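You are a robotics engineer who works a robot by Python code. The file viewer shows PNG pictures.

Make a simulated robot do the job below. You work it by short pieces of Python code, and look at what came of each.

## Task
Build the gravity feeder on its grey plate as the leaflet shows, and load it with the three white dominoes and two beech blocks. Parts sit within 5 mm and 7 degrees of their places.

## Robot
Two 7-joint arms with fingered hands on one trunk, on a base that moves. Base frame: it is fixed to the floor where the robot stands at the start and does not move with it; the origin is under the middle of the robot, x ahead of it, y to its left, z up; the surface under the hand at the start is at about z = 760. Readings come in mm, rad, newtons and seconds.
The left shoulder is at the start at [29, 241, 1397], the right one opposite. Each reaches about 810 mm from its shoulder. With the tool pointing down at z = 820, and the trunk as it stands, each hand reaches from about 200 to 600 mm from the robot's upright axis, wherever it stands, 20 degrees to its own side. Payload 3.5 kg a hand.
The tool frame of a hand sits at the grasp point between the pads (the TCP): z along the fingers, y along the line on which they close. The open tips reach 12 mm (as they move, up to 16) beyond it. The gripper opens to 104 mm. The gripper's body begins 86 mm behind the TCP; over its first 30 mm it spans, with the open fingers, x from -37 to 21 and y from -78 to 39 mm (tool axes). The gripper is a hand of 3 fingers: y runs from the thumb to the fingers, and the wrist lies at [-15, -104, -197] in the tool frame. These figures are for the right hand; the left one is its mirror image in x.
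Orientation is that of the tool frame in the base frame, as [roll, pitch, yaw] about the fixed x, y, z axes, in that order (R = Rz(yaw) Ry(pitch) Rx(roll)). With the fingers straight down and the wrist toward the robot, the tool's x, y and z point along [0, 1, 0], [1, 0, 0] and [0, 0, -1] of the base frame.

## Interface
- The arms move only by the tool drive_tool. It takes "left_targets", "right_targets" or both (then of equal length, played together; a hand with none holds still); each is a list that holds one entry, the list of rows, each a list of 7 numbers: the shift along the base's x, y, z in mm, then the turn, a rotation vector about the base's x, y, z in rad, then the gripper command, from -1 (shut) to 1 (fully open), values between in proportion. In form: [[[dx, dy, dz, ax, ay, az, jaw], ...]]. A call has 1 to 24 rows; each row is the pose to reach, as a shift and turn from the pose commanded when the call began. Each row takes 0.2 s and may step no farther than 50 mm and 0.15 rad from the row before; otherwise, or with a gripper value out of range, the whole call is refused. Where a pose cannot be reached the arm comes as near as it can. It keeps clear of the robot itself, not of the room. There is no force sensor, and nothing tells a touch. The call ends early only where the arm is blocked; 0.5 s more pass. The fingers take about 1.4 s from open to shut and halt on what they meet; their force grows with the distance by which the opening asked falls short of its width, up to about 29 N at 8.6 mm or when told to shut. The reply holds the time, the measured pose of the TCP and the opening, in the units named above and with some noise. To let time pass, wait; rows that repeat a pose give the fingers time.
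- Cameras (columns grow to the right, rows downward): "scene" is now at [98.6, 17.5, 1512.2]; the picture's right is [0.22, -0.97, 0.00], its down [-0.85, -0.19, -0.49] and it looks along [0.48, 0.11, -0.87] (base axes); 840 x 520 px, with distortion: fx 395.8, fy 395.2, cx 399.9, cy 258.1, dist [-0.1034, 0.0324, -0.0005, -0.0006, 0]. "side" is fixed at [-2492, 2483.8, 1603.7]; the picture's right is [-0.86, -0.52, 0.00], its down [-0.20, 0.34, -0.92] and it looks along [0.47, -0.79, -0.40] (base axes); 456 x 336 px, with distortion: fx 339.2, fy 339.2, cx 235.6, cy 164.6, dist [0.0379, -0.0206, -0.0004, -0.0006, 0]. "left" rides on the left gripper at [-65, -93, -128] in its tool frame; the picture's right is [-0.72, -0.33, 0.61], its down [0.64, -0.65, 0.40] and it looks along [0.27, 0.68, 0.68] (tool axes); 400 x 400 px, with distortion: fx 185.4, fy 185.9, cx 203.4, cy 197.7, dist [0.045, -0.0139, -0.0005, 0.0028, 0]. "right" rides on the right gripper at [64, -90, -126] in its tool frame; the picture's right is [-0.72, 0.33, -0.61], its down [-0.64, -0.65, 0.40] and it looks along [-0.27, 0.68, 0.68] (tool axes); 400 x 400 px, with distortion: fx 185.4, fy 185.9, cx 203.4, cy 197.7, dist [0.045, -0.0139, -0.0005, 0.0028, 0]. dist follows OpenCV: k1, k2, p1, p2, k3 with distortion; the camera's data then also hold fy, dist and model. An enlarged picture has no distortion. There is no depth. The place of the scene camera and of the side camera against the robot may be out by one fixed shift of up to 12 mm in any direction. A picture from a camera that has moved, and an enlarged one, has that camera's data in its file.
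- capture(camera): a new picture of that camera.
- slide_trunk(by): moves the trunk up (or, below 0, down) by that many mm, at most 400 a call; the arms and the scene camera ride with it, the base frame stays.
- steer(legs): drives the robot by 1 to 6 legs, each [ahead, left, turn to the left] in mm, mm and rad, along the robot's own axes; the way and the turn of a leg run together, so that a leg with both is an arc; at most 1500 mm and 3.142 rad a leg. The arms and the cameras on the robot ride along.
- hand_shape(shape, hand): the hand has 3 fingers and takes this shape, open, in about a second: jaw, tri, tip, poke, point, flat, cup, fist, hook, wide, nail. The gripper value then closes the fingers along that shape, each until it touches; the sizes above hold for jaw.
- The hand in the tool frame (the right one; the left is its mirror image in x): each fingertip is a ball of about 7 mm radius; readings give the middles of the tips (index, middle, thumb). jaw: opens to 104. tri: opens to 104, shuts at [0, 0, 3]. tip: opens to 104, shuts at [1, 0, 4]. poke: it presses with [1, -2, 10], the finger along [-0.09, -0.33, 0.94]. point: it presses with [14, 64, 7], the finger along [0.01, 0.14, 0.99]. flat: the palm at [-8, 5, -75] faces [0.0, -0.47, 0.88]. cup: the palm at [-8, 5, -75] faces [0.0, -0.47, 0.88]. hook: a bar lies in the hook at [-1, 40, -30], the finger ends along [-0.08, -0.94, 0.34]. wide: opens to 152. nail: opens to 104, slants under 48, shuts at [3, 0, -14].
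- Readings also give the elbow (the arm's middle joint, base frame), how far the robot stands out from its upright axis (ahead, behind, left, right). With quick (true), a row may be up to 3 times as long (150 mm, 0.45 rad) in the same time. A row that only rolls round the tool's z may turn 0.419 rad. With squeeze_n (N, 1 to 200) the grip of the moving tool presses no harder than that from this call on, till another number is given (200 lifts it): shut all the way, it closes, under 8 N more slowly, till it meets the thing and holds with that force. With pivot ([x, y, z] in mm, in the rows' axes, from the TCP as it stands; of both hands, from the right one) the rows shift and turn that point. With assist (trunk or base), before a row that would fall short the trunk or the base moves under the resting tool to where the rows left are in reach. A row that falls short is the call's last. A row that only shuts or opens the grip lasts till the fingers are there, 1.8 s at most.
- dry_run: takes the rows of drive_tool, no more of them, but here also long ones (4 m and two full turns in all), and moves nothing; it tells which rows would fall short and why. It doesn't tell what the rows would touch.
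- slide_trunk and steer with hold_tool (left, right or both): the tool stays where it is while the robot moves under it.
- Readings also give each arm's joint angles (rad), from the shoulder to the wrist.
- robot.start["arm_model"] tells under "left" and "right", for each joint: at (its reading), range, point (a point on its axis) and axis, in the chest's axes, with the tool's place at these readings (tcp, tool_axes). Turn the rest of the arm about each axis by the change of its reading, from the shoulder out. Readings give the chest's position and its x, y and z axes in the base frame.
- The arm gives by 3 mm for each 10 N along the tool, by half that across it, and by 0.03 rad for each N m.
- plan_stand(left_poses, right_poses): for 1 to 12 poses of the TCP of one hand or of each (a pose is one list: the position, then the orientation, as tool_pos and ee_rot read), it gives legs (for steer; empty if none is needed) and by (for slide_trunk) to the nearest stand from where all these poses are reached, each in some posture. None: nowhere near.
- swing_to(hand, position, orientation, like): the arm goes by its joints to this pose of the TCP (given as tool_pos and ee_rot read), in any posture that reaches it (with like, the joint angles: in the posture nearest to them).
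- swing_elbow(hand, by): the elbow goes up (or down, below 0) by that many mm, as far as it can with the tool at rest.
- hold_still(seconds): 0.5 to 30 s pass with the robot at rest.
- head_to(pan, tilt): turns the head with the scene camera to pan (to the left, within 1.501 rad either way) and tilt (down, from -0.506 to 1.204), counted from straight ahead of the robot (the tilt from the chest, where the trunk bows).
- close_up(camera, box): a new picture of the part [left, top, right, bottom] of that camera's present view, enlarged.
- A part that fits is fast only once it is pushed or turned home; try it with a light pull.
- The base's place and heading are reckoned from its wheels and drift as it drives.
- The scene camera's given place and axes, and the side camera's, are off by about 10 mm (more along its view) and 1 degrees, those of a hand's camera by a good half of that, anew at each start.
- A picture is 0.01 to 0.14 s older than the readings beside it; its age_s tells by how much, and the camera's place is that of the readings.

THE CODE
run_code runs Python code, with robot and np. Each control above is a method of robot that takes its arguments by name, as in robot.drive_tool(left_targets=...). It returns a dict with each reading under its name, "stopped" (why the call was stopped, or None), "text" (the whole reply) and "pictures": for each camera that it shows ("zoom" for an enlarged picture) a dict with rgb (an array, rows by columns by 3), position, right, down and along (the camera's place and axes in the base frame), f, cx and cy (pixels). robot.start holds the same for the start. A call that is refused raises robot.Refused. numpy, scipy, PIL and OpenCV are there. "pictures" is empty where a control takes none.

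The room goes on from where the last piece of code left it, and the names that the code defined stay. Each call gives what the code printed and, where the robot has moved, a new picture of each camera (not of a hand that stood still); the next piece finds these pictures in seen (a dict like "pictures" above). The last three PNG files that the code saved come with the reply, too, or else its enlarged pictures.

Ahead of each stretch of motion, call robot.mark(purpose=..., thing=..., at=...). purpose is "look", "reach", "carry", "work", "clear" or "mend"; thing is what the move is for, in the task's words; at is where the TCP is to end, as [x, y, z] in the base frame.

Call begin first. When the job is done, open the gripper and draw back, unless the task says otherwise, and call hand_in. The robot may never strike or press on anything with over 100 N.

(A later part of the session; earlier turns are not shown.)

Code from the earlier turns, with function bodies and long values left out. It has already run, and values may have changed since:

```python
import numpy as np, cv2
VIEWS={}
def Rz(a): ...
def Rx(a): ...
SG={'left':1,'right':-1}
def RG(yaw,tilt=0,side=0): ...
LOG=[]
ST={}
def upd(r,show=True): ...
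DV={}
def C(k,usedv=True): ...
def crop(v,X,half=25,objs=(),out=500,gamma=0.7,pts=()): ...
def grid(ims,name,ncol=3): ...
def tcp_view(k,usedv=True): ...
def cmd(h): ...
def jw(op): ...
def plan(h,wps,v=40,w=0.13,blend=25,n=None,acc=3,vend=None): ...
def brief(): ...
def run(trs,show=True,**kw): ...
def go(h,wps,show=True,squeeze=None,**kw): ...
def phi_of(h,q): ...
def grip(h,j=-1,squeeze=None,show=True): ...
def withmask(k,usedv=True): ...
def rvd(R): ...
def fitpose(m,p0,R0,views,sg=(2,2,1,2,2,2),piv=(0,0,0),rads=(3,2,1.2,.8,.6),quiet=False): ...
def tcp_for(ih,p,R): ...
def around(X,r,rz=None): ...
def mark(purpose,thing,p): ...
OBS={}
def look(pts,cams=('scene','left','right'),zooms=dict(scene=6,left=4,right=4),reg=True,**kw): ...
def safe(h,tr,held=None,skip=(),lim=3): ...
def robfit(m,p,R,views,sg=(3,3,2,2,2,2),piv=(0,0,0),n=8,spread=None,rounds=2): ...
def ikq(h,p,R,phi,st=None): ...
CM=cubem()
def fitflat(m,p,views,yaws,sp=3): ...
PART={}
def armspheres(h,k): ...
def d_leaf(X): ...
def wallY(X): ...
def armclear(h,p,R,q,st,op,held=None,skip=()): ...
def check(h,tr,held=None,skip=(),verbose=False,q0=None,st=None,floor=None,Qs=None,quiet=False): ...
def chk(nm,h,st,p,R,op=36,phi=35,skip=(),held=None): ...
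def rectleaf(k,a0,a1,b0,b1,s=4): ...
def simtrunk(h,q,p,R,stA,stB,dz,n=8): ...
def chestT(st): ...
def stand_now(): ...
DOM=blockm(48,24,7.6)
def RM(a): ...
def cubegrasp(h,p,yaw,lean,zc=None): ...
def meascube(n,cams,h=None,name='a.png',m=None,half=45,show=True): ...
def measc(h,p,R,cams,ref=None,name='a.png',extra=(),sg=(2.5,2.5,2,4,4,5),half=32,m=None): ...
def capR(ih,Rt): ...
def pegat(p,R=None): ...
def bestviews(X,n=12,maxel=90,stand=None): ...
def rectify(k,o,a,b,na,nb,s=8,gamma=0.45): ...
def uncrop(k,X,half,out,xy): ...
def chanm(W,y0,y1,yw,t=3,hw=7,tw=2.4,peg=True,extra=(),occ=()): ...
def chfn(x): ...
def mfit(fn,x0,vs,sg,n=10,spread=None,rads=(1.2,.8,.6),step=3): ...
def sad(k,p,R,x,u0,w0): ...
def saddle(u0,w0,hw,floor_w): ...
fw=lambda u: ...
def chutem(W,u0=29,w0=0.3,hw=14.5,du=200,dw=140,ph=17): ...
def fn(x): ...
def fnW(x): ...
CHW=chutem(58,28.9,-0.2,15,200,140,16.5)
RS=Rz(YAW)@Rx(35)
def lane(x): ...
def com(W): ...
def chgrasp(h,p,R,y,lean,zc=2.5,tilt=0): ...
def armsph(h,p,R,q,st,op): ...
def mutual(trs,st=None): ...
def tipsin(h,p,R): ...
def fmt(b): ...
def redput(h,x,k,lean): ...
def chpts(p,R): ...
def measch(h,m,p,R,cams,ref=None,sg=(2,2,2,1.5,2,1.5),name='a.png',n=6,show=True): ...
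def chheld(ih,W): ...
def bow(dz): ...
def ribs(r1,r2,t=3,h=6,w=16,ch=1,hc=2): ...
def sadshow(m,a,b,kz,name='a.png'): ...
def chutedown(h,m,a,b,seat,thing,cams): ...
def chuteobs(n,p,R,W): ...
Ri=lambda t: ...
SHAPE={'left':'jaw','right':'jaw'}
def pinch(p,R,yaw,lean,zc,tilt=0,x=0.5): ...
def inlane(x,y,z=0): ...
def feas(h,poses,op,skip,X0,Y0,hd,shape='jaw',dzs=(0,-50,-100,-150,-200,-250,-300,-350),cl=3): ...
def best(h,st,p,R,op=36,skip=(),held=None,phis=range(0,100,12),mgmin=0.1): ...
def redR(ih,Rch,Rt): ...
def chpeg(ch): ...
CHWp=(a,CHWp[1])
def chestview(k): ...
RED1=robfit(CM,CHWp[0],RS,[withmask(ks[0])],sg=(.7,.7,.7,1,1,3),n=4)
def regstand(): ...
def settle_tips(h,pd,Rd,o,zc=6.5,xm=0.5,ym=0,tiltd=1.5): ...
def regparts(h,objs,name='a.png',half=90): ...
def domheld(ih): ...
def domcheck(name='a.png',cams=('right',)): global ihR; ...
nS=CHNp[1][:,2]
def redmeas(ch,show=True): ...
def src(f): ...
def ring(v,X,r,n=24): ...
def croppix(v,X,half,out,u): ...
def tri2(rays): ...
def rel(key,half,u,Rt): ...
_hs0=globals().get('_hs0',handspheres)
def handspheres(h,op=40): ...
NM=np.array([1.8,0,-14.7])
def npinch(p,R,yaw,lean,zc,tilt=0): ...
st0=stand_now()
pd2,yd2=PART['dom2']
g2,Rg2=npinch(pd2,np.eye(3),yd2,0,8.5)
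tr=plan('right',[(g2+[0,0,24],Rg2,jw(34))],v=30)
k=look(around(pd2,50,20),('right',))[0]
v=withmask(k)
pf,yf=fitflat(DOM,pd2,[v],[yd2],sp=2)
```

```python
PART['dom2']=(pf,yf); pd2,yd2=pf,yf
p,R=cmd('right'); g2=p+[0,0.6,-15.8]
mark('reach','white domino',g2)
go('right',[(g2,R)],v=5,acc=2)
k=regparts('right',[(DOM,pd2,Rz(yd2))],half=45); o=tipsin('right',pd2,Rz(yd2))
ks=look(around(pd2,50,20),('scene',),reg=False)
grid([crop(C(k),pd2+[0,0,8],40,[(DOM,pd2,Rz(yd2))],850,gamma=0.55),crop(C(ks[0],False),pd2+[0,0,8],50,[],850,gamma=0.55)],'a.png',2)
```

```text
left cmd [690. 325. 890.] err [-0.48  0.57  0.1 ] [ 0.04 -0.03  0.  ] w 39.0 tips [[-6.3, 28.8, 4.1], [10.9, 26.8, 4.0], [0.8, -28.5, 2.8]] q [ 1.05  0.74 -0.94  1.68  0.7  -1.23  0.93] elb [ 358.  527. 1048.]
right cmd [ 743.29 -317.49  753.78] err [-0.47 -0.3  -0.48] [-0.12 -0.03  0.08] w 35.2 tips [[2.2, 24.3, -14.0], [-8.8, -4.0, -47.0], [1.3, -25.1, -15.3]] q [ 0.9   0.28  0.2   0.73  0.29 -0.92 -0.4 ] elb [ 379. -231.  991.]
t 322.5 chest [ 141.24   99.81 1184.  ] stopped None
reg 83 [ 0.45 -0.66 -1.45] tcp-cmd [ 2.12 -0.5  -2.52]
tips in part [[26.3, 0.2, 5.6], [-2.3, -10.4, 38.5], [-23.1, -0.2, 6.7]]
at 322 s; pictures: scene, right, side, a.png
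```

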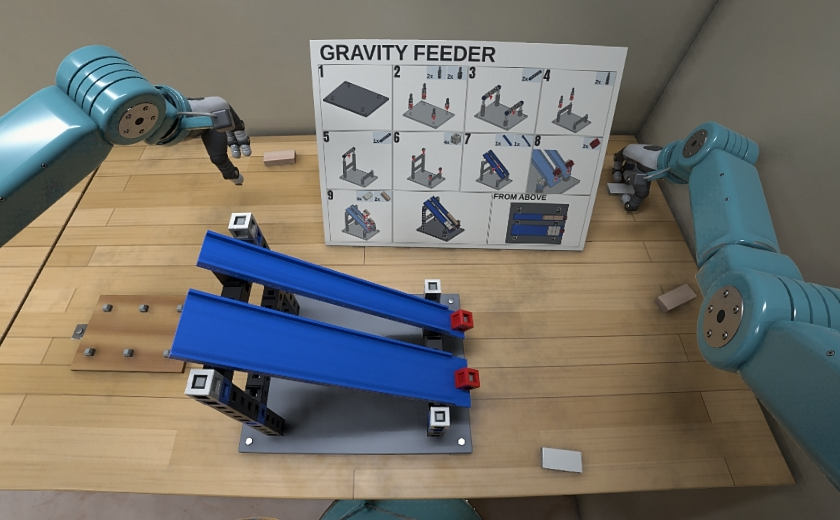

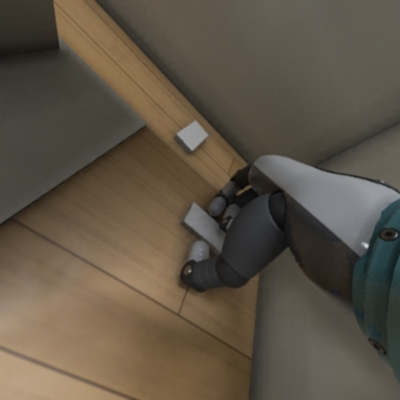

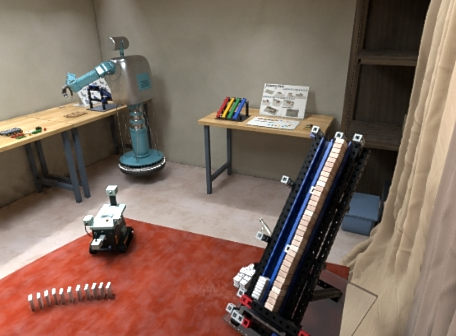

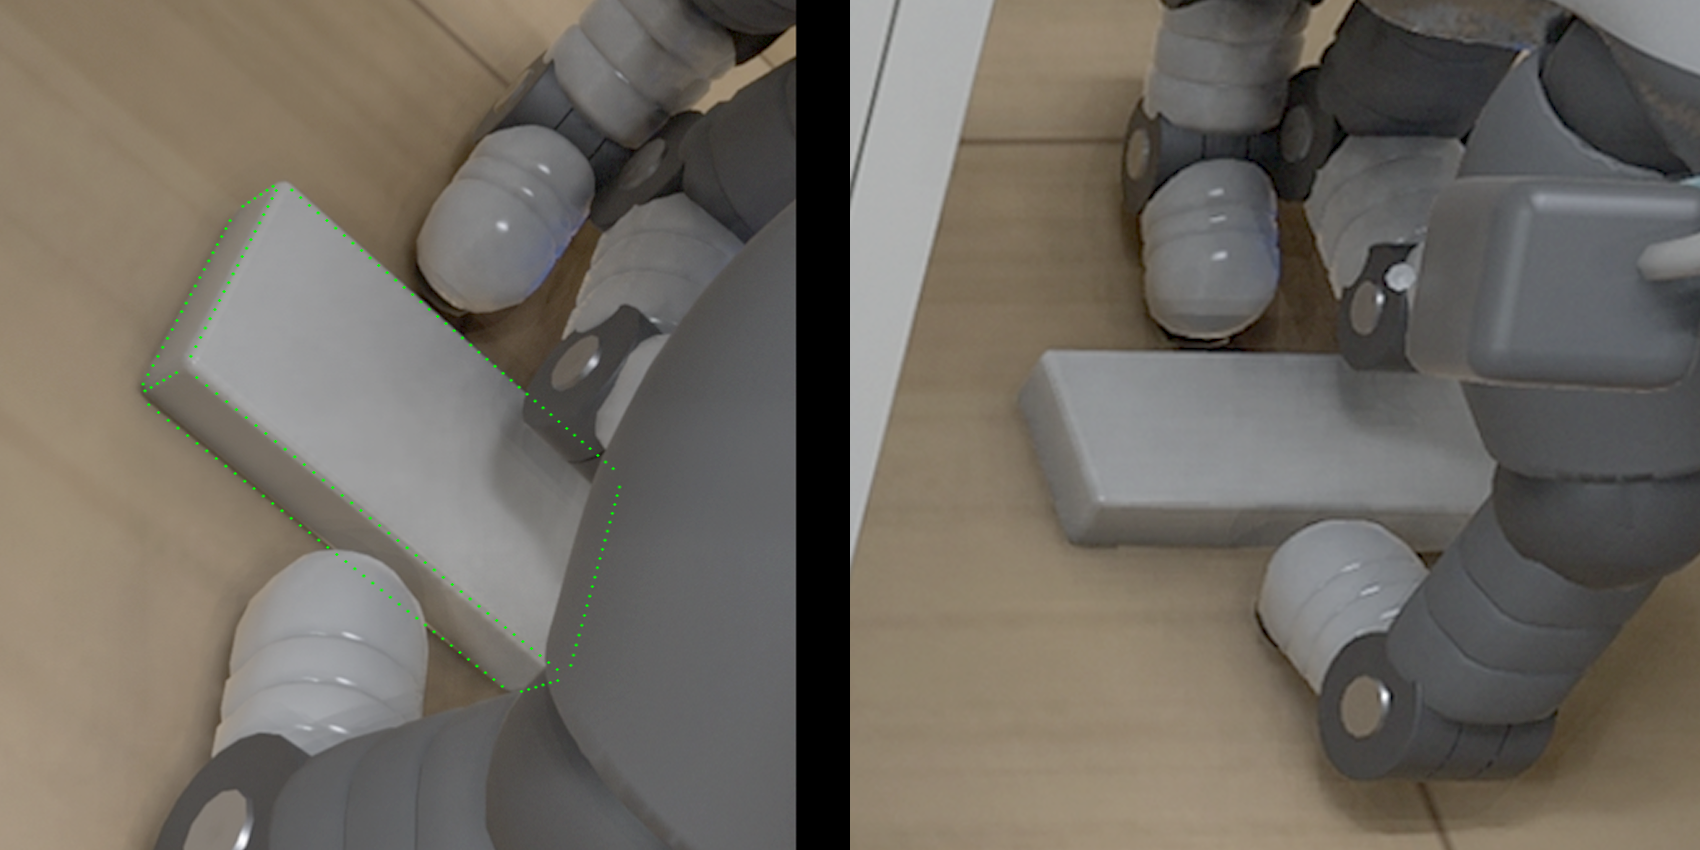

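```python
p,R=cmd('right'); g2=p+[-0.3,0,-1.5]
mark('reach','white domino',g2)
go('right',[(g2,R)],v=5,acc=1)
grip('right',-1,squeeze=5)
k=look(around(pd2,50,20),('right',))[0]; v=withmask(k); print(k in DV,tcp_view(k)[0]-cmd('right')[0])
pd,Rd=robfit(DOM,pd2,Rz(yd2),[v],sg=(2,1,0.7,1,2,3),piv=(0,0,7),n=6); print(pd,rvd(Rd)); o=tipsin('right',pd,Rd)
ks=look(around(pd2,50,20),('scene',),reg=False)
grid([crop(C(k),pd2+[0,0,8],40,[(DOM,pd,Rd)],850,gamma=0.55),crop(C(ks[0],False),pd2+[0,0,8],50,[],850,gamma=0.55)],'a.png',2)
```

```text
left cmd [690. 325. 890.] err [-0.6   0.49  0.1 ] [ 0.04 -0.03  0.  ] w 39.0 tips [[-6.3, 28.8, 4.1], [10.9, 26.8, 4.0], [0.8, -28.5, 2.8]] q [ 1.05  0.74 -0.94  1.68  0.7  -1.23  0.93] elb [ 358.  527. 1048.]
right cmd [ 742.99 -317.49  752.28] err [-0.53 -0.76  0.62] [-0.29 -0.2  -0.09] w 35.0 tips [[2.2, 24.3, -14.0], [-8.8, -4.0, -47.0], [1.3, -25.1, -15.3]] q [ 0.9   0.28  0.2   0.74  0.29 -0.92 -0.4 ] elb [ 377. -230.  988.]
t 323.1 chest [ 141.04   99.83 1184.1 ] stopped None
left cmd [690. 325. 890.] err [-0.58  0.58  0.  ] [ 0.04 -0.03  0.  ] w 39.0 tips [[-6.3, 28.8, 4.1], [10.9, 26.8, 4.0], [0.8, -28.5, 2.8]] q [ 1.05  0.74 -0.94  1.68  0.7  -1.23  0.93] elb [ 358.  527. 1048.]
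right cmd [ 742.99 -317.49  752.28] err [-0.33 -0.79  0.72] [-0.29 -0.2  -0.09] w 25.8 tips [[2.2, 17.9, -13.5], [-8.8, -4.0, -47.0], [1.9, -20.5, -14.5]] q [ 0.9   0.28  0.2   0.73  0.29 -0.92 -0.4 ] elb [ 377. -230.  988.]
t 323.8 chest [ 141.14   99.82 1184.  ] stopped None
pnp rw417 26 [-0.42 -0.51 -0.06 -0.02  0.05  0.01] sd [0.28 0.36 0.41] med 0.54
True [ 1.26 -0.83  0.07]
scores [67, 67, 66, 66, 66, 65, 65, 65, 64, 64]
[ 743.21 -316.3   759.96] [-0.3  -0.77 -1.9 ]
tips in part [[19.0, 0.2, 5.7], [-2.6, -10.8, 39.4], [-19.4, -0.0, 7.0]]
at 324 s; pictures: scene, right, side, a.png
```

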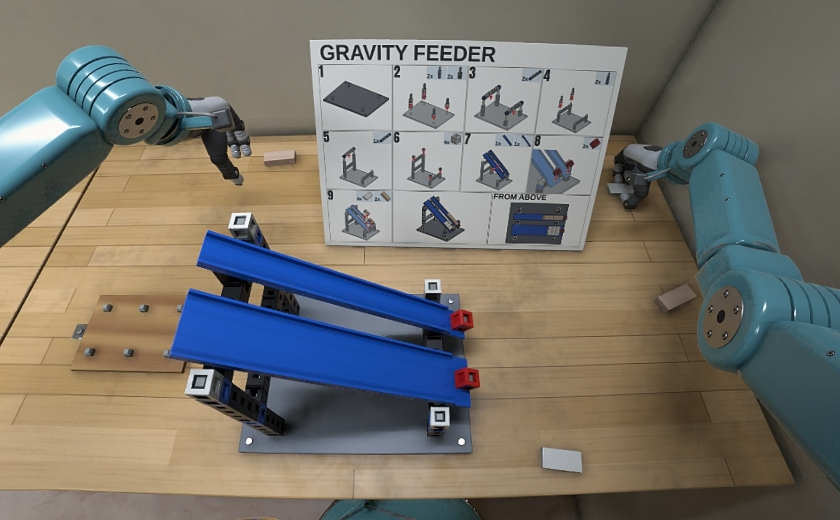

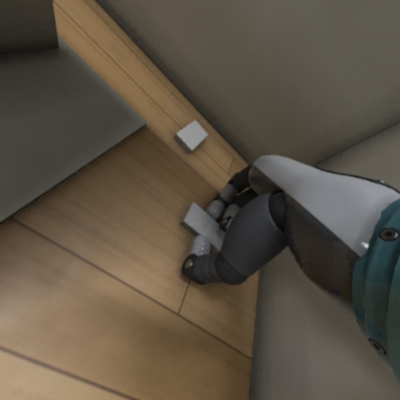

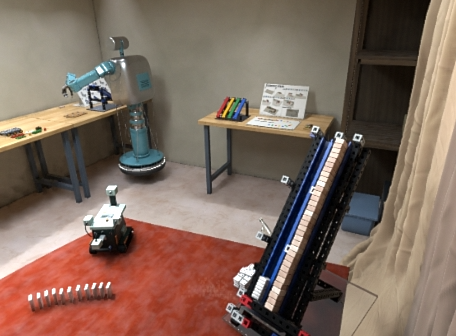

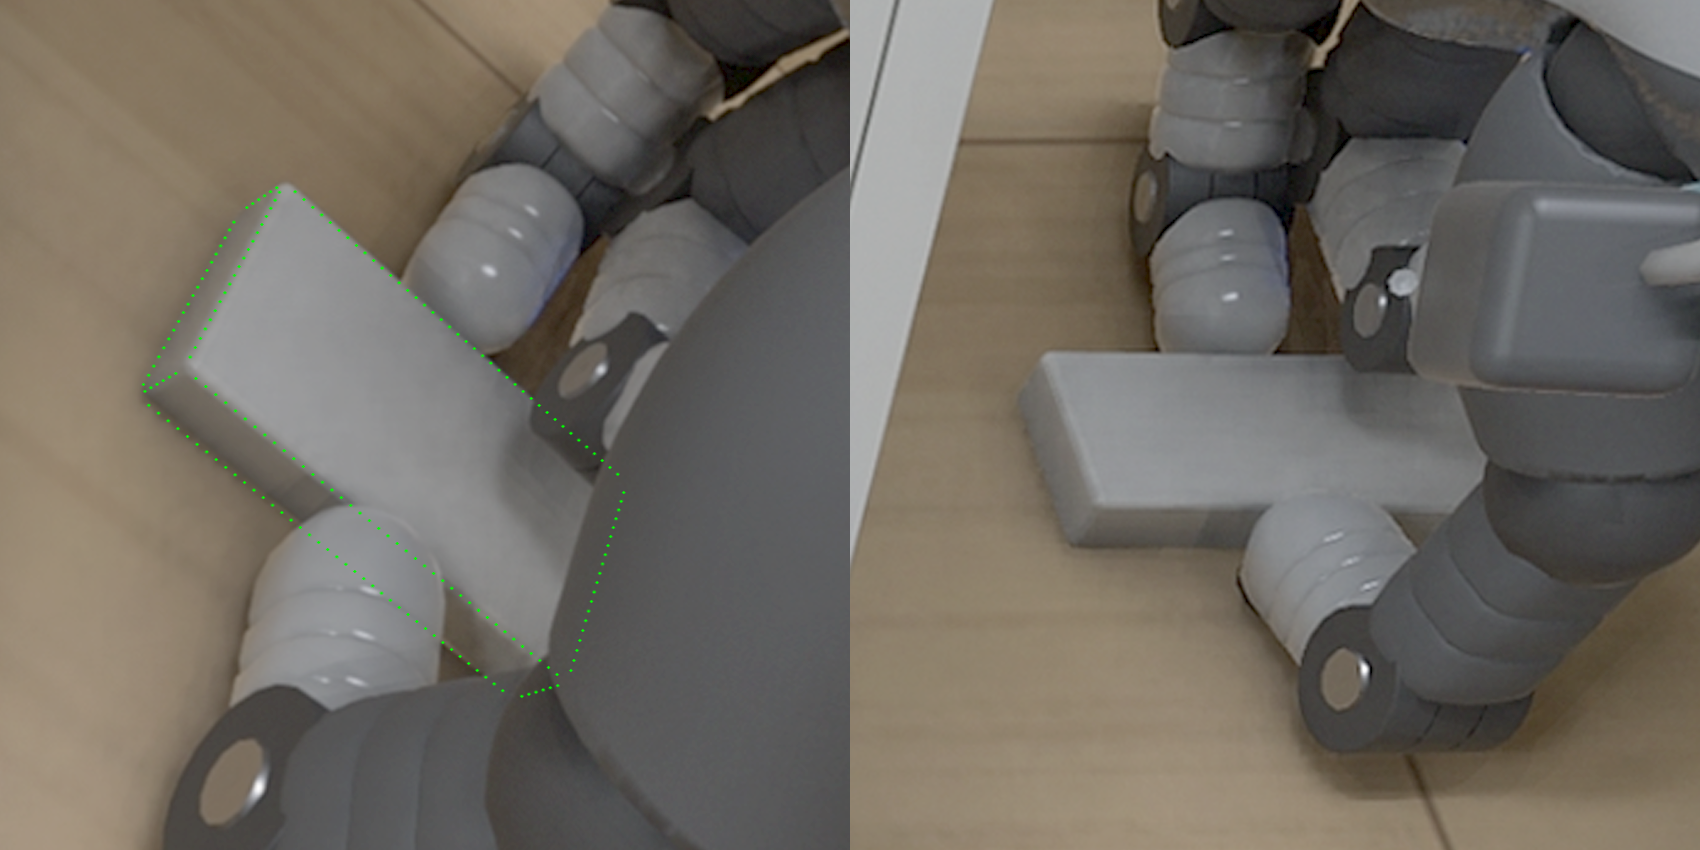

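```python
t=tcp_view(k); ihR=(t[1].T@(pd-t[0]),t[1].T@Rd); ihR0=ihR; print(ihR[0],ihR[1].round(3))
p,R=cmd('right'); mark('carry','white domino',p+[0,0,16])
run({'right':[(p+[0,0,3],R,-1),(p+[0,0,10],R,-1),(p+[0,0,16],R,-1)]})
pd,Rd=domcheck()
```

```text
[ 1.95 -1.07 -7.63] [[ 0.    1.    0.  ]
 [ 1.   -0.   -0.01]
 [-0.01  0.   -1.  ]]
left cmd [690. 325. 890.] err [-0.48  0.57  0.1 ] [ 0.04 -0.03  0.  ] w 39.0 tips [[-6.3, 28.8, 4.1], [10.9, 26.8, 4.0], [0.8, -28.5, 2.8]] q [ 1.05  0.74 -0.94  1.68  0.7  -1.23  0.93] elb [ 358.  527. 1048.]
right cmd [ 742.99 -317.49  768.28] err [-1.35 -0.05 -0.88] [-0.29 -0.08  0.02] w 19.6 tips [[2.4, 17.0, -14.2], [-9.6, -2.8, -55.4], [2.5, -19.5, -14.7]] q [ 0.89  0.28  0.2   0.81  0.28 -0.98 -0.37] elb [ 374. -233.  985.]
t 324.9 chest [ 141.24   99.81 1184.  ] stopped None
scores [77, 76, 76, 76, 76, 76, 76, 75, 75, 73]
ih [ 1.93 -0.65 -6.46] [-0.52 -0.3  -1.23]
tips in part [[17.8, 0.0, 7.4], [-1.5, -11.8, 48.9], [-18.7, 0.9, 8.6]]
at 325 s; pictures: scene, right, side, a.png
```

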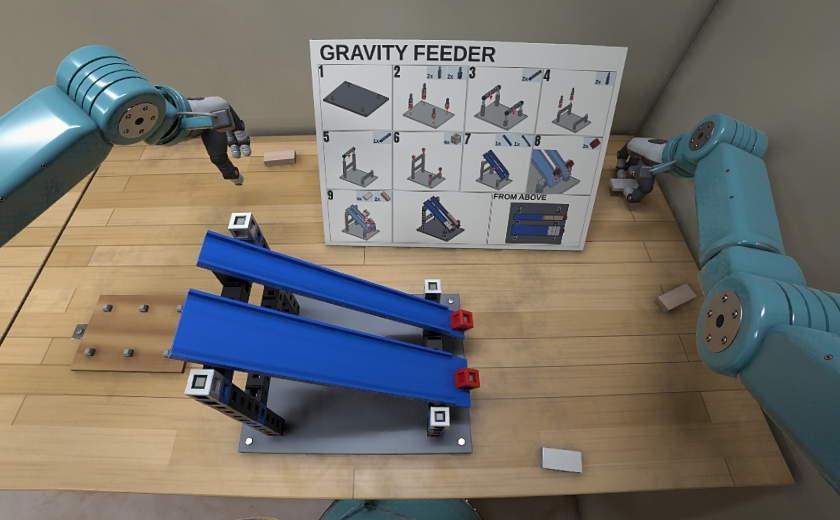

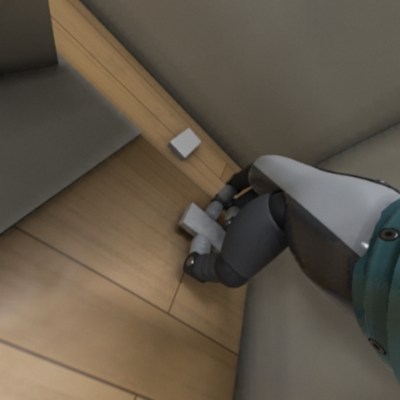

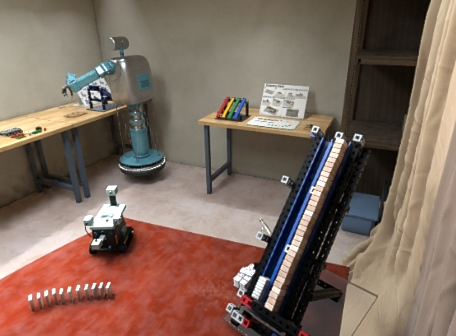

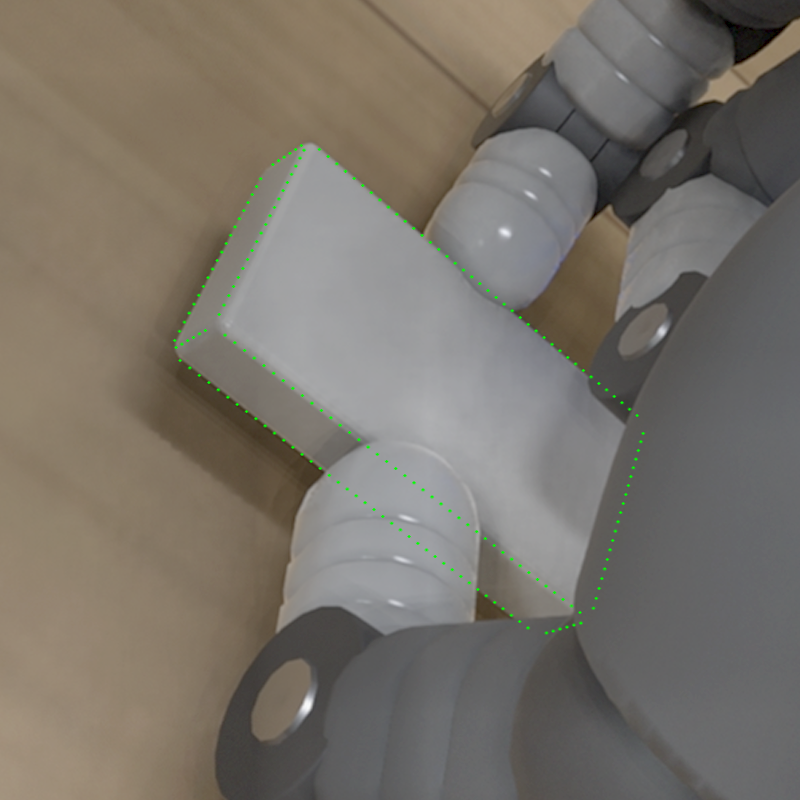

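```python
del OBS['dom2']
HD=domheld(ihR)
def domput(y,z,x=0): return CHWp[0]+CHWp[1]@[x,y,z],CHWp[1]@Rz(90)
pt_,Rt_=tcp_for(ihR,*domput(72,18)); print(pt_)
p,R=cmd('right')
wp=[((660,-305,770),RG(5)),((585,-262,774),RG(22)),((480,-140,840),RG(58,-10)),(pt_+nS*35+[8,-25,0],RS@RG(86,0,0)),(pt_,Rt_)]
tr=plan('right',wp,v=[30,35,38,38,14],blend=[40,50,60,20]); 
check('right',tr,held=HD,verbose=True)
for phi in (30,40,50):
    check('right',tr,held=HD,Qs=np.array([ikq('right',p,R,phi) for p,R,j in tr]))
```

```text
[388.64  75.59 880.23]
0 [ 733. -316.  768.] [ 0.85  0.28  0.21  0.88  0.3  -1.02 -0.38] 2 {'wall': 24, 'table': 14}
1 [ 714. -313.  769.] [ 0.76  0.29  0.22  1.03  0.33 -1.08 -0.39] 3 {'wall': 24, 'table': 15}
2 [ 686. -308.  769.] [ 0.64  0.29  0.24  1.21  0.38 -1.16 -0.41] 5 {'wall': 24, 'table': 15}
3 [ 658. -301.  770.] [ 0.54  0.29  0.26  1.37  0.42 -1.23 -0.43] 6 {'wall': 27, 'table': 16}
4 [ 628. -287.  772.] [ 0.44  0.3   0.27  1.5   0.52 -1.3  -0.51] 9 {'wall': 29, 'table': 17}
5 [ 600. -269.  775.] [ 0.35  0.31  0.27  1.63  0.6  -1.36 -0.57] 11 {'table': 21}
6 [ 575. -248.  782.] [ 0.29  0.32  0.25  1.73  0.65 -1.43 -0.61] 13 {'leaf': 21, 'table': 28}
7 [ 554. -226.  793.] [ 0.27  0.33  0.22  1.83  0.69 -1.52 -0.63] 15 {}
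8 [ 534. -203.  806.] [ 0.25  0.34  0.17  1.92  0.72 -1.62 -0.64] 17 {}
9 [ 514. -179.  819.] [ 0.25  0.35  0.12  2.01  0.74 -1.71 -0.64] 19 {}
10 [ 495. -155.  831.] [ 0.26  0.36  0.05  2.08  0.77 -1.8  -0.64] 20 {}
11 [ 479. -131.  843.] [ 0.26  0.34  0.02  2.15  0.82 -1.85 -0.64] 19 {}
12 [ 465. -109.  852.] [ 0.22  0.31  0.05  2.2   0.91 -1.84 -0.67] 17 {}
13 [454. -86. 862.] [ 0.19  0.27  0.08  2.23  1.   -1.82 -0.7 ] 15 {}
14 [442. -63. 871.] [ 0.15  0.23  0.1   2.26  1.09 -1.8  -0.74] 13 {}
15 [431. -39. 881.] [ 0.12  0.19  0.11  2.27  1.17 -1.78 -0.78] 11 {}
16 [419. -16. 890.] [ 0.09  0.15  0.1   2.28  1.24 -1.76 -0.83] 9 {}
17 [408.   7. 900.] [ 0.06  0.11  0.09  2.28  1.31 -1.74 -0.89] 6 {}
18 [398.  31. 904.] [ 0.04  0.06  0.07  2.25  1.37 -1.72 -0.97] 4 {'chest': 18}
19 [395.  42. 901.] [ 0.03  0.05  0.03  2.25  1.34 -1.71 -0.98] 3 {'chest': 13}
20 [393.  53. 894.] [ 0.02  0.03 -0.01  2.24  1.3  -1.69 -1.01] 2 {'chest': 8, 'redW': 29}
21 [391.  64. 887.] [ 0.01  0.02 -0.04  2.23  1.27 -1.67 -1.03] 1 {'chest': 3, 'W_f': 29, 'W_w-1': 23, 'W_w1': 22, 'W_p': 26, 'redW': 21}
22 [389.  72. 883.] [ 0.    0.01 -0.07  2.22  1.25 -1.66 -1.05] 1 {'chest': -1, 'W_f': 21, 'W_w-1': 15, 'W_w1': 15, 'W_p': 23, 'redW': 17}
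23 [389.  76. 880.] [ 0.    0.01 -0.08  2.21  1.23 -1.66 -1.06] 0 {'chest': -2, 'W_f': 17, 'W_w-1': 11, 'W_w1': 11, 'W_p': 22, 'redW': 16}
24 rows, end phi 0 q [ 0.    0.01 -0.08  2.21  1.23 -1.66 -1.06] {'reach': (31.81, 0), 'mg': (0.15, 11), 'chest': (-2.38, 23), 'wall': (24.04, 1), 'leaf': (20.59, 6), 'table': (14.2, 0), 'NR': (34.36, 23), 'lobeam': (32.6, 23), 'be1': (39.22, 6), 'capNR': (32.49, 23), 'N_f': (37.27, 23), 'N_w-1': (34.21, 23), 'W_f': (16.6, 23), 'W_w-1': (10.66, 23), 'W_w1': (11.26, 23), 'W_p': (21.69, 23), 'redW': (15.97, 23)}
24 rows, end phi 30 q [ 0.1   0.44 -0.37  2.21  1.42 -1.2  -0.94] {'reach': (31.81, 0), 'mg': (0.24, 17), 'wall': (24.05, 1), 'leaf': (20.59, 6), 'table': (14.2, 0), 'NR': (34.36, 23), 'lobeam': (32.6, 23), 'be1': (39.22, 6), 'capNR': (32.49, 23), 'N_f': (37.27, 23), 'N_w-1': (34.21, 23), 'W_f': (16.6, 23), 'W_w-1': (10.66, 23), 'W_w1': (11.26, 23), 'W_p': (21.69, 23), 'redW': (15.97, 23)}
24 rows, end phi 40 q [ 0.17  0.58 -0.49  2.21  1.48 -1.04 -0.92] {'reach': (31.81, 0), 'mg': (0.24, 17), 'wall': (15.15, 7), 'leaf': (20.59, 6), 'table': (14.2, 0), 'NR': (34.36, 23), 'lobeam': (32.6, 23), 'be1': (39.22, 6), 'capNR': (32.49, 23), 'N_f': (37.27, 23), 'N_w-1': (34.21, 23), 'W_f': (16.6, 23), 'W_w-1': (10.66, 23), 'W_w1': (11.26, 23), 'W_p': (21.69, 23), 'redW': (15.97, 23)}
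24 rows, end phi 50 q [ 0.27  0.7  -0.64  2.21  1.54 -0.88 -0.91] {'reach': (31.81, 0), 'mg': (0.24, 17), 'wall': (-13.15, 8), 'leaf': (20.59, 6), 'table': (14.2, 0), 'NR': (34.36, 23), 'lobeam': (32.6, 23), 'be1': (39.22, 6), 'capNR': (32.49, 23), 'N_f': (37.27, 23), 'N_w-1': (34.21, 23), 'W_f': (16.6, 23), 'W_w-1': (10.66, 23), 'W_w1': (11.26, 23), 'W_p': (21.69, 23), 'redW': (15.97, 23)}
at 325 s; pictures: none, as the robot has not moved
```

```python
print([(r['time_s'],tuple(np.round(r['right_tool_pos']).astype(int).tolist()),round(phi_of('right',r['right_joint angles']))) for r in LOG[70:] ][::2])
mark('carry','white domino',pt_)
wp=[((655,-308,770),RG(4)),((555,-262,776),RG(22))]
tr=plan('right',wp,v=[32,32],blend=[40]); safe('right',tr,held=HD)
run({'right':tr}); print(phi_of('right',ST['right_joint angles']))
pd,Rd=domcheck()
```

```text
[(152.2, (411, 173, 1000), 78), (156.7, (650, -184, 776), 20), (162.8, (649, -187, 776), 20), (167.6, (503, 42, 935), 36), (172.2, (467, 310, 985), 65), (176.4, (428, 115, 990), 67), (181.3, (764, -201, 778), 18), (188.1, (496, 114, 873), 29), (191.4, (496, 114, 848), 29), (195.3, (638, -209, 845), 19), (198.8, (713, -200, 775), 16), (205.9, (332, 96, 845), 42), (209.4, (404, 32, 884), 41), (213.0, (452, -134, 850), 31), (218.8, (452, -134, 849), 30), (225.3, (453, -133, 850), 31), (227.8, (453, -133, 850), 31), (234.8, (454, -133, 801), 30), (241.1, (370, 190, 946), 18), (243.5, (369, 191, 920), 18), (248.2, (632, -191, 860), 17), (253.7, (632, -191, 860), 17), (258.9, (632, -191, 860), 17), (265.8, (632, -191, 860), 17), (268.1, (716, -211, 860), 17), (290.6, (860, -228, 790), 12), (294.8, (865, -227, 773), 11), (298.8, (682, -214, 792), 18), (303.1, (682, -214, 792), 18), (307.9, (683, -214, 793), 18), (310.8, (683, -215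, 793), 18), (316.8, (683, -214, 793), 18), (321.2, (777, -220, 770), 1), (323.1, (777, -222, 753), 1), (324.9, (776, -221, 767), 1)]
9 rows, end phi 14 q [ 0.21  0.31  0.32  1.79  0.66 -1.4  -0.59] {'reach': (31.7, 0), 'mg': (0.61, 8), 'wall': (23.19, 2), 'leaf': (40.32, 7), 'table': (14.18, 0), 'be1': (19.94, 7)}
left cmd [690. 325. 890.] err [-0.38  0.56 -0.1 ] [ 0.04 -0.03  0.  ] w 39.0 tips [[-6.3, 28.8, 4.1], [10.9, 26.8, 4.0], [0.8, -28.5, 2.8]] q [ 1.05  0.75 -0.94  1.68  0.7  -1.23  0.93] elb [ 358.  527. 1048.]
right cmd [ 555. -262.  776.] err [-0.13  0.71  0.9 ] [-0.04 -0.05  0.  ] w 19.5 tips [[2.7, 17.4, -13.5], [-8.9, -1.9, -55.8], [2.5, -19.5, -14.7]] q [ 0.21  0.31  0.32  1.8   0.66 -1.41 -0.58] elb [ 205. -242.  901.]
t 327.2 chest [ 142.49   98.54 1182.  ] stopped None
13.831155604628176
scores [78, 78, 78, 78, 77, 77, 77, 76, 76, 76]
ih [ 1.93 -0.63 -6.43] [-0.36 -0.28 -1.2 ]
tips in part [[18.1, 0.3, 6.8], [-0.8, -11.1, 49.3], [-18.7, 0.9, 8.6]]
at 327 s; pictures: scene, right, side, a.png
```

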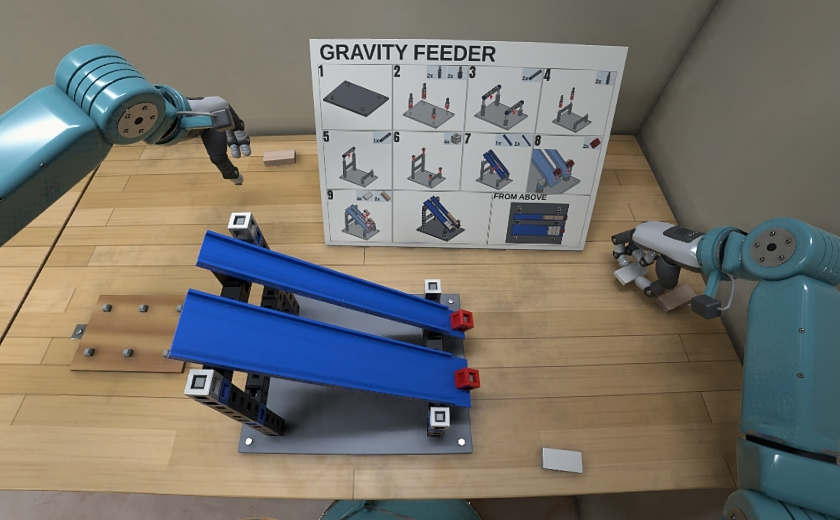

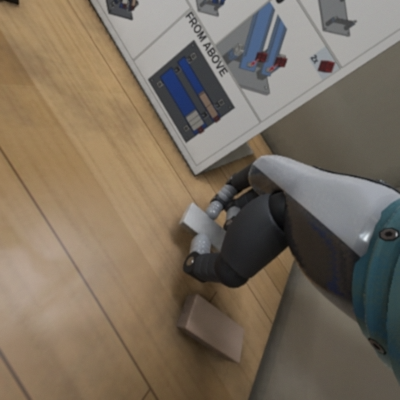

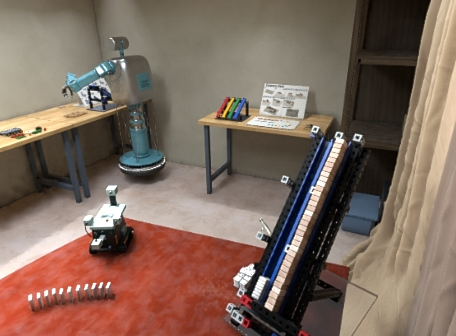

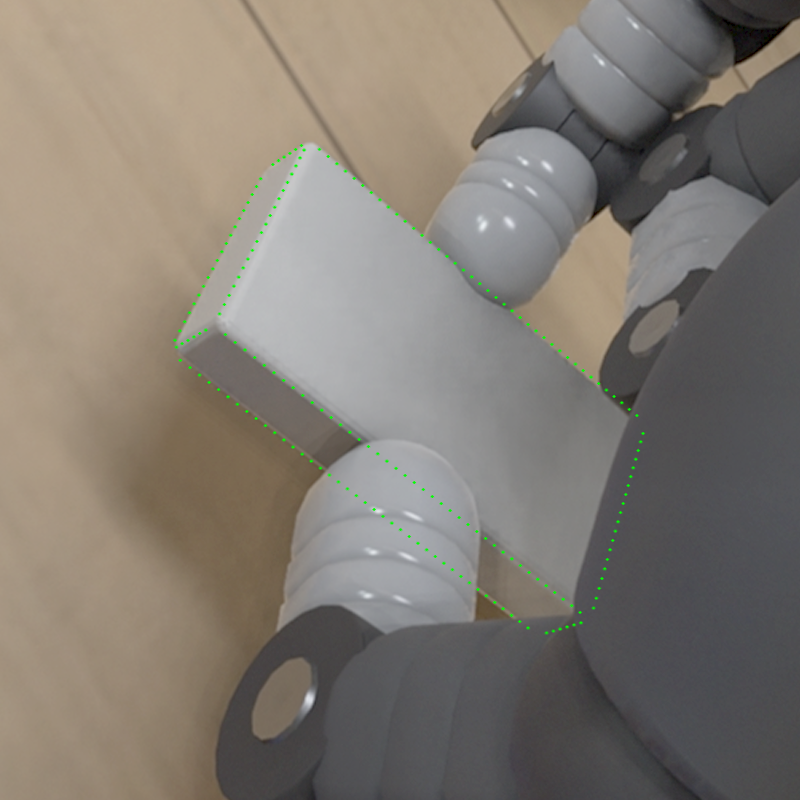

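```python
HD=domheld(ihR)
pt_,Rt_=tcp_for(ihR,*domput(70,16))
for nm,wp in dict(
 a=[((480,-140,840),RG(58,-10)),(pt_+nS*35+[8,-25,0],RS@RG(86,0,0)),(pt_,Rt_)],
 b=[((490,-130,845),RG(45,0)),(pt_+nS*35+[15,-15,0],Rx(20)@RG(80,0,0)),(pt_,Rt_)],
 c=[((480,-150,830),Rx(25)@RG(60,0)),(pt_+nS*35+[8,-25,0],RS@RG(86,0,0)),(pt_,Rt_)],
 d=[((470,-150,830),Rx(0)@RG(75,0)),(pt_+nS*35+[8,-25,0],Rx(25)@RG(90,0,0)),(pt_,Rt_)],
 e=[((500,-130,840),Rx(30)@RG(40,0)),(pt_+nS*35+[20,-15,0],RS@RG(75,0,0)),(pt_,Rt_)]).items():
    tr=plan('right',wp,v=[38,38,14],blend=[60,20]); print(nm,end=' '); check('right',tr,held=HD)
```

```text
a 18 rows, end phi 1 q [-0.    0.01 -0.09  2.21  1.24 -1.65 -1.06] {'mg': (0.15, 5), 'chest': (-0.01, 17), 'wall': (43.04, 0), 'leaf': (40.75, 0), 'table': (25.97, 0), 'NR': (31.73, 17), 'lobeam': (29.95, 17), 'be1': (29.5, 0), 'capNR': (29.87, 17), 'N_f': (36.31, 17), 'N_w-1': (33.54, 17), 'W_f': (14.6, 17), 'W_w-1': (8.78, 17), 'W_w1': (9.51, 17), 'W_p': (18.87, 17), 'redW': (13.15, 17)}
b 16 rows, end phi 4 q [ 0.    0.07 -0.12  2.21  1.26 -1.59 -1.04] {'mg': (0.14, 10), 'chest': (14.49, 15), 'wall': (44.14, 0), 'leaf': (40.44, 0), 'table': (26.74, 0), 'NR': (31.73, 15), 'lobeam': (29.95, 15), 'be1': (31.05, 0), 'capNR': (29.87, 15), 'N_f': (36.31, 15), 'N_w-1': (33.54, 15), 'W_f': (14.6, 15), 'W_w-1': (8.78, 15), 'W_w1': (9.51, 15), 'W_p': (18.87, 15), 'redW': (13.15, 15)}
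c 18 rows, end phi 1 q [-0.    0.02 -0.09  2.21  1.24 -1.64 -1.05] {'mg': (0.26, 13), 'chest': (2.08, 17), 'wall': (25.27, 4), 'leaf': (41.95, 0), 'table': (24.37, 0), 'NR': (31.73, 17), 'lobeam': (29.95, 17), 'be1': (25.95, 0), 'capNR': (29.87, 17), 'N_f': (36.31, 17), 'N_w-1': (33.54, 17), 'W_f': (14.6, 17), 'W_w-1': (8.78, 17), 'W_w1': (9.51, 17), 'W_p': (18.87, 17), 'redW': (13.15, 17)}
d 19 rows, end phi 4 q [ 0.    0.06 -0.11  2.21  1.26 -1.6  -1.04] {'mg': (0.21, 13), 'chest': (12.98, 18), 'wall': (38.48, 0), 'leaf': (41.61, 0), 'table': (24.17, 0), 'NR': (31.73, 18), 'lobeam': (29.95, 18), 'be1': (25.61, 0), 'capNR': (29.87, 18), 'N_f': (36.31, 18), 'N_w-1': (33.54, 18), 'W_f': (14.6, 18), 'W_w-1': (8.78, 18), 'W_w1': (9.51, 18), 'W_p': (18.87, 18), 'redW': (13.15, 18)}
e 16 rows, end phi 1 q [-0.    0.01 -0.09  2.21  1.24 -1.65 -1.06] {'mg': (0.23, 10), 'chest': (-0.33, 15), 'wall': (37.32, 0), 'leaf': (40.71, 0), 'table': (25.64, 0), 'NR': (31.73, 15), 'lobeam': (29.95, 15), 'be1': (29.33, 0), 'capNR': (29.87, 15), 'N_f': (36.31, 15), 'N_w-1': (33.18, 14), 'W_f': (14.6, 15), 'W_w-1': (8.78, 15), 'W_w1': (9.51, 15), 'W_p': (18.87, 15), 'redW': (13.15, 15)}
at 327 s; pictures: none, as the robot has not moved
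```

```python
mark('carry','white domino',pt_)
wp=[((472,-145,832),RG(68,0)),(pt_+nS*35+[10,-22,0],Rx(22)@RG(87,0,0)),(pt_,Rt_)]
tr=plan('right',wp,v=[38,38,14],blend=[60,20]); safe('right',tr,held=HD)
run({'right':tr}); print(phi_of('right',ST['right_joint angles']))
def dommeas(extra=(),name='a.png',yc=60):
    global ihR
    c0=CHWp[0]+CHWp[1]@[0,yc,5]
    ks=look(around(c0,60,40),('scene','right')); vs=[withmask(k) for k in ks]; t=tcp_view(ks[-1]); print([k in DV for k in ks],'tcp-cmd',t[0]-cmd('right')[0])
    pd,Rd=robfit(DOM,t[0]+t[1]@ihR[0],t[1]@ihR[1],vs,sg=(1,1,1,2,2,2),piv=(0,0,4),n=4)
    a,b=fitpose(CHW,*CHWp,vs,sg=(.6,.6,.3,.05,.3,.2),piv=(0,0,0),rads=(1.5,1,.6),quiet=True)
    print('ih pred',CHWp[1].T@(t[0]+t[1]@ihR[0]-CHWp[0]),'fit',CHWp[1].T@(pd-CHWp[0]),rvd(CHWp[1].T@Rd@Rz(-90)),'chute',CHWp[1].T@(a-CHWp[0]))
    grid([crop(v,c0,55,[(DOM,pd,Rd),(CHW,a,b),(CM,*RED1),*extra],850,gamma=0.6) for v in vs],name,2); return pd,Rd,a
pd,Rd,a=dommeas()
```

```text
18 rows, end phi 4 q [ 0.    0.07 -0.12  2.21  1.26 -1.59 -1.04] {'mg': (0.18, 12), 'chest': (14.52, 17), 'wall': (39.49, 0), 'leaf': (41.43, 0), 'table': (24.61, 0), 'NR': (31.73, 17), 'lobeam': (29.95, 17), 'be1': (26.65, 0), 'capNR': (29.87, 17), 'N_f': (36.31, 17), 'N_w-1': (33.54, 17), 'W_f': (14.6, 17), 'W_w-1': (8.78, 17), 'W_w1': (9.51, 17), 'W_p': (18.87, 17), 'redW': (13.15, 17)}
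left cmd [690. 325. 890.] err [-0.38  0.56  0.  ] [ 0.04 -0.03  0.  ] w 39.0 tips [[-6.3, 28.8, 4.1], [10.9, 26.8, 4.0], [0.8, -28.5, 2.8]] q [ 1.05  0.75 -0.94  1.68  0.7  -1.23  0.93] elb [ 358.  527. 1048.]
right cmd [388.63  75.08 877.47] err [-1.23  0.   -1.07] [ 0.39  0.19 -0.45] w 19.3 tips [[2.7, 16.5, -14.3], [-8.2, -2.3, -57.1], [2.8, -19.4, -15.0]] q [ 0.02  0.22 -0.21  2.21  1.33 -1.43 -1.  ] elb [ 149. -202.  883.]
t 331.2 chest [ 142.29   98.57 1182.3 ] stopped None
14.496368625590655
pnp sw422 1773 [ 0.03  0.   -0.1   0.   -0.    0.01] sd [0.15 0.11 0.11] med 0.17
pnp rw424 977 [-1.82 -1.13 -0.95 -0.02  0.01 -0.  ] sd [0.24 0.17 0.18] med 0.15
[True, True] tcp-cmd [-0.31  1.59 -1.  ]
scores [147, 147, 146, 145, 145, 143, 136, 134]
ih pred [-0.31 70.71 14.27] fit [-1.26 69.39 15.36] [-1.24  0.59 -4.38] chute [ 0.01  0.07 -0.04]
at 331 s; pictures: scene, right, side, a.png
```

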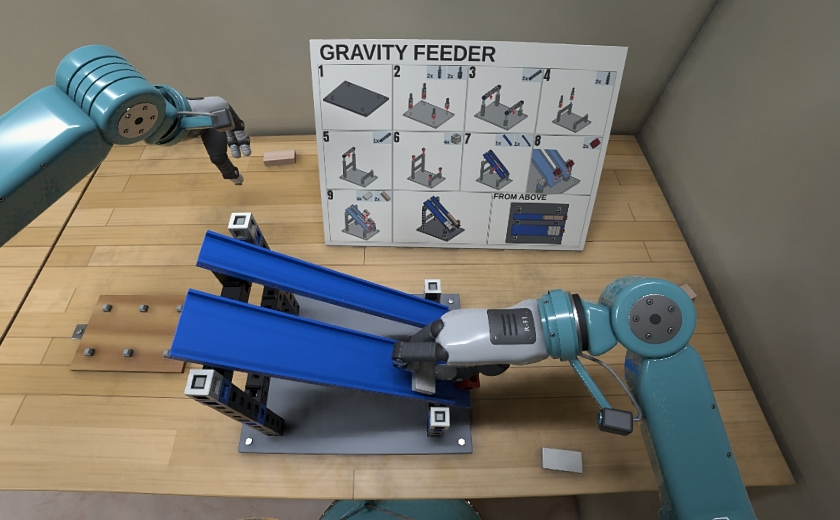

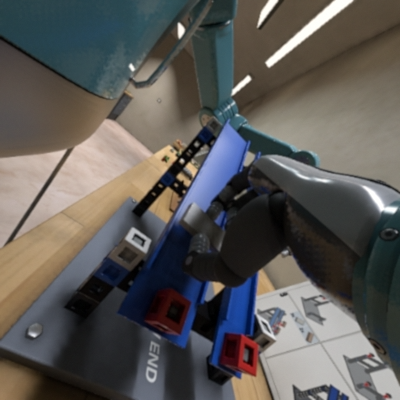

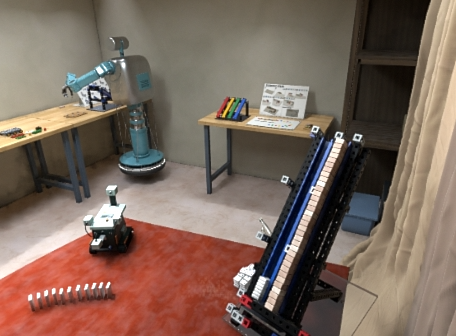

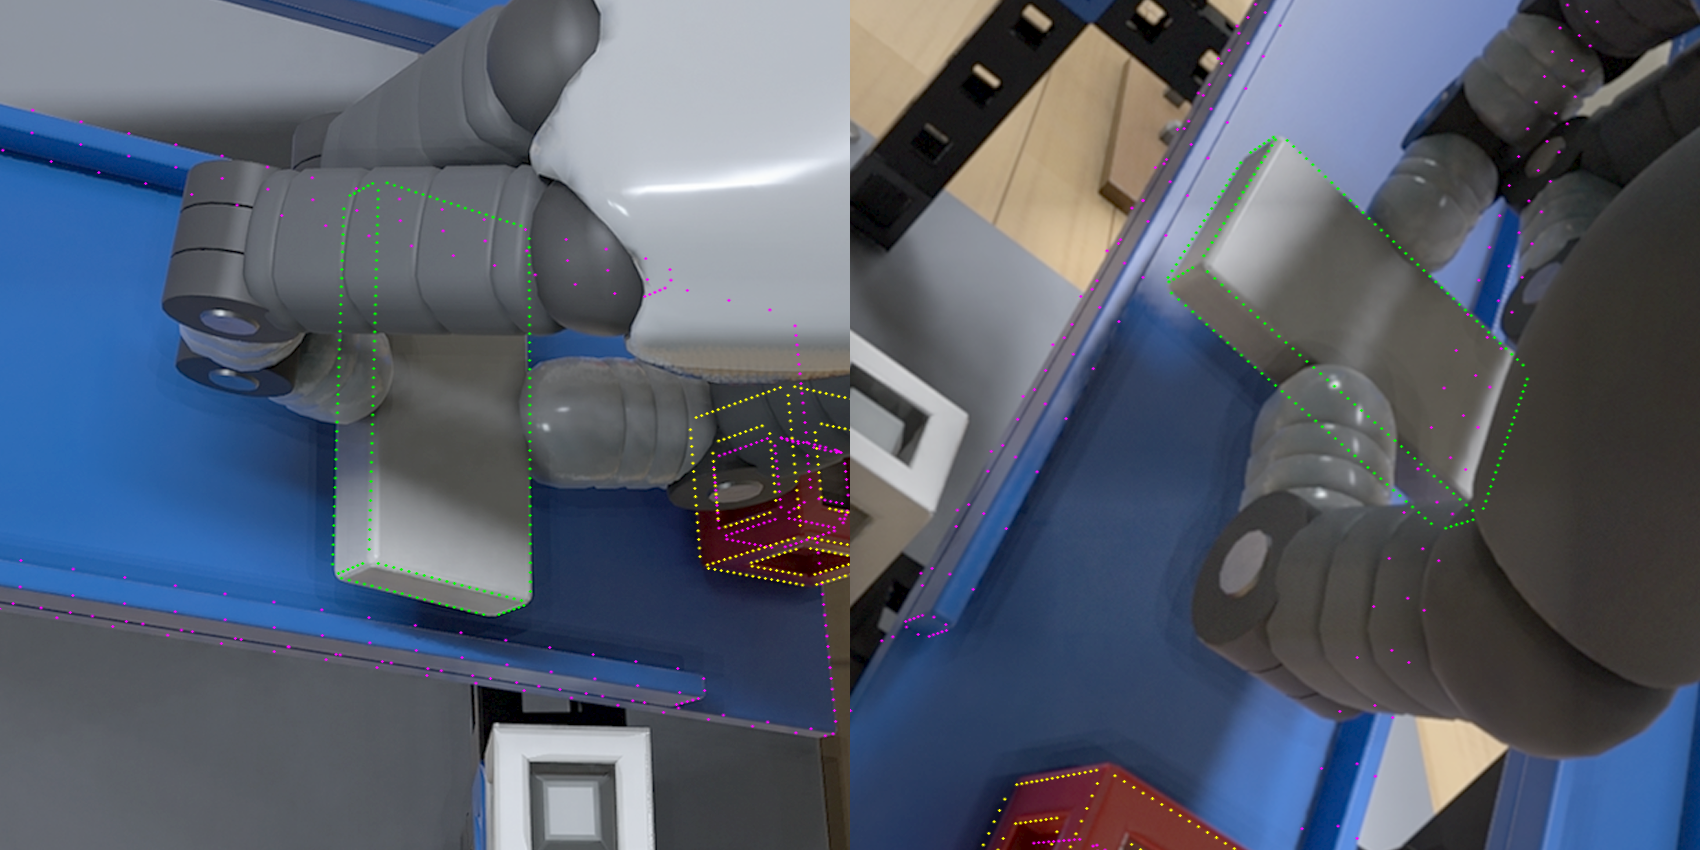

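```python
ks=[[k for k in VIEWS if k[0]==c and k[1]!='w'][-1] for c in 'sr']; print(ks)
vs=[withmask(k) for k in ks]
print(list(DOM.keys()) if isinstance(DOM,dict) else type(DOM)); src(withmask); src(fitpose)
pd,Rd=robfit(DOM,pd,Rd,[C(k) for k in ks],sg=(2,2,2,3,6,4),piv=(0,0,4),n=10)
print(CHWp[1].T@(pd-CHWp[0]),rvd(CHWp[1].T@Rd@Rz(-90)))
grid([crop(v,pd,35,[(DOM,pd,Rd),(CHW,*CHWp)],850,gamma=0.6) for v in vs],'a.png',2)
```

```text
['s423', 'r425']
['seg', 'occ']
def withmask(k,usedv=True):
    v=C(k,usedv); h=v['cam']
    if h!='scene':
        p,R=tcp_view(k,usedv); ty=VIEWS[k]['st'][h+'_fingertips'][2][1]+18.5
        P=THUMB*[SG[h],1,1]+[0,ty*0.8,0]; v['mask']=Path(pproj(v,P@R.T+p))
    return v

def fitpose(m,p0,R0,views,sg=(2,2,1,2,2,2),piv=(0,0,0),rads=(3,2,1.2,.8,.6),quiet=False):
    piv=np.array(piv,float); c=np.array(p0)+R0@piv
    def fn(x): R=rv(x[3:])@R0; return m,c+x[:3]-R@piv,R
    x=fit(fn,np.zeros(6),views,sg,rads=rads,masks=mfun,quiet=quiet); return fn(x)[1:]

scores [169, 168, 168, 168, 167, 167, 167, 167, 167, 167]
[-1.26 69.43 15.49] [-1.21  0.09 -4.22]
at 331 s; pictures: a.png
```

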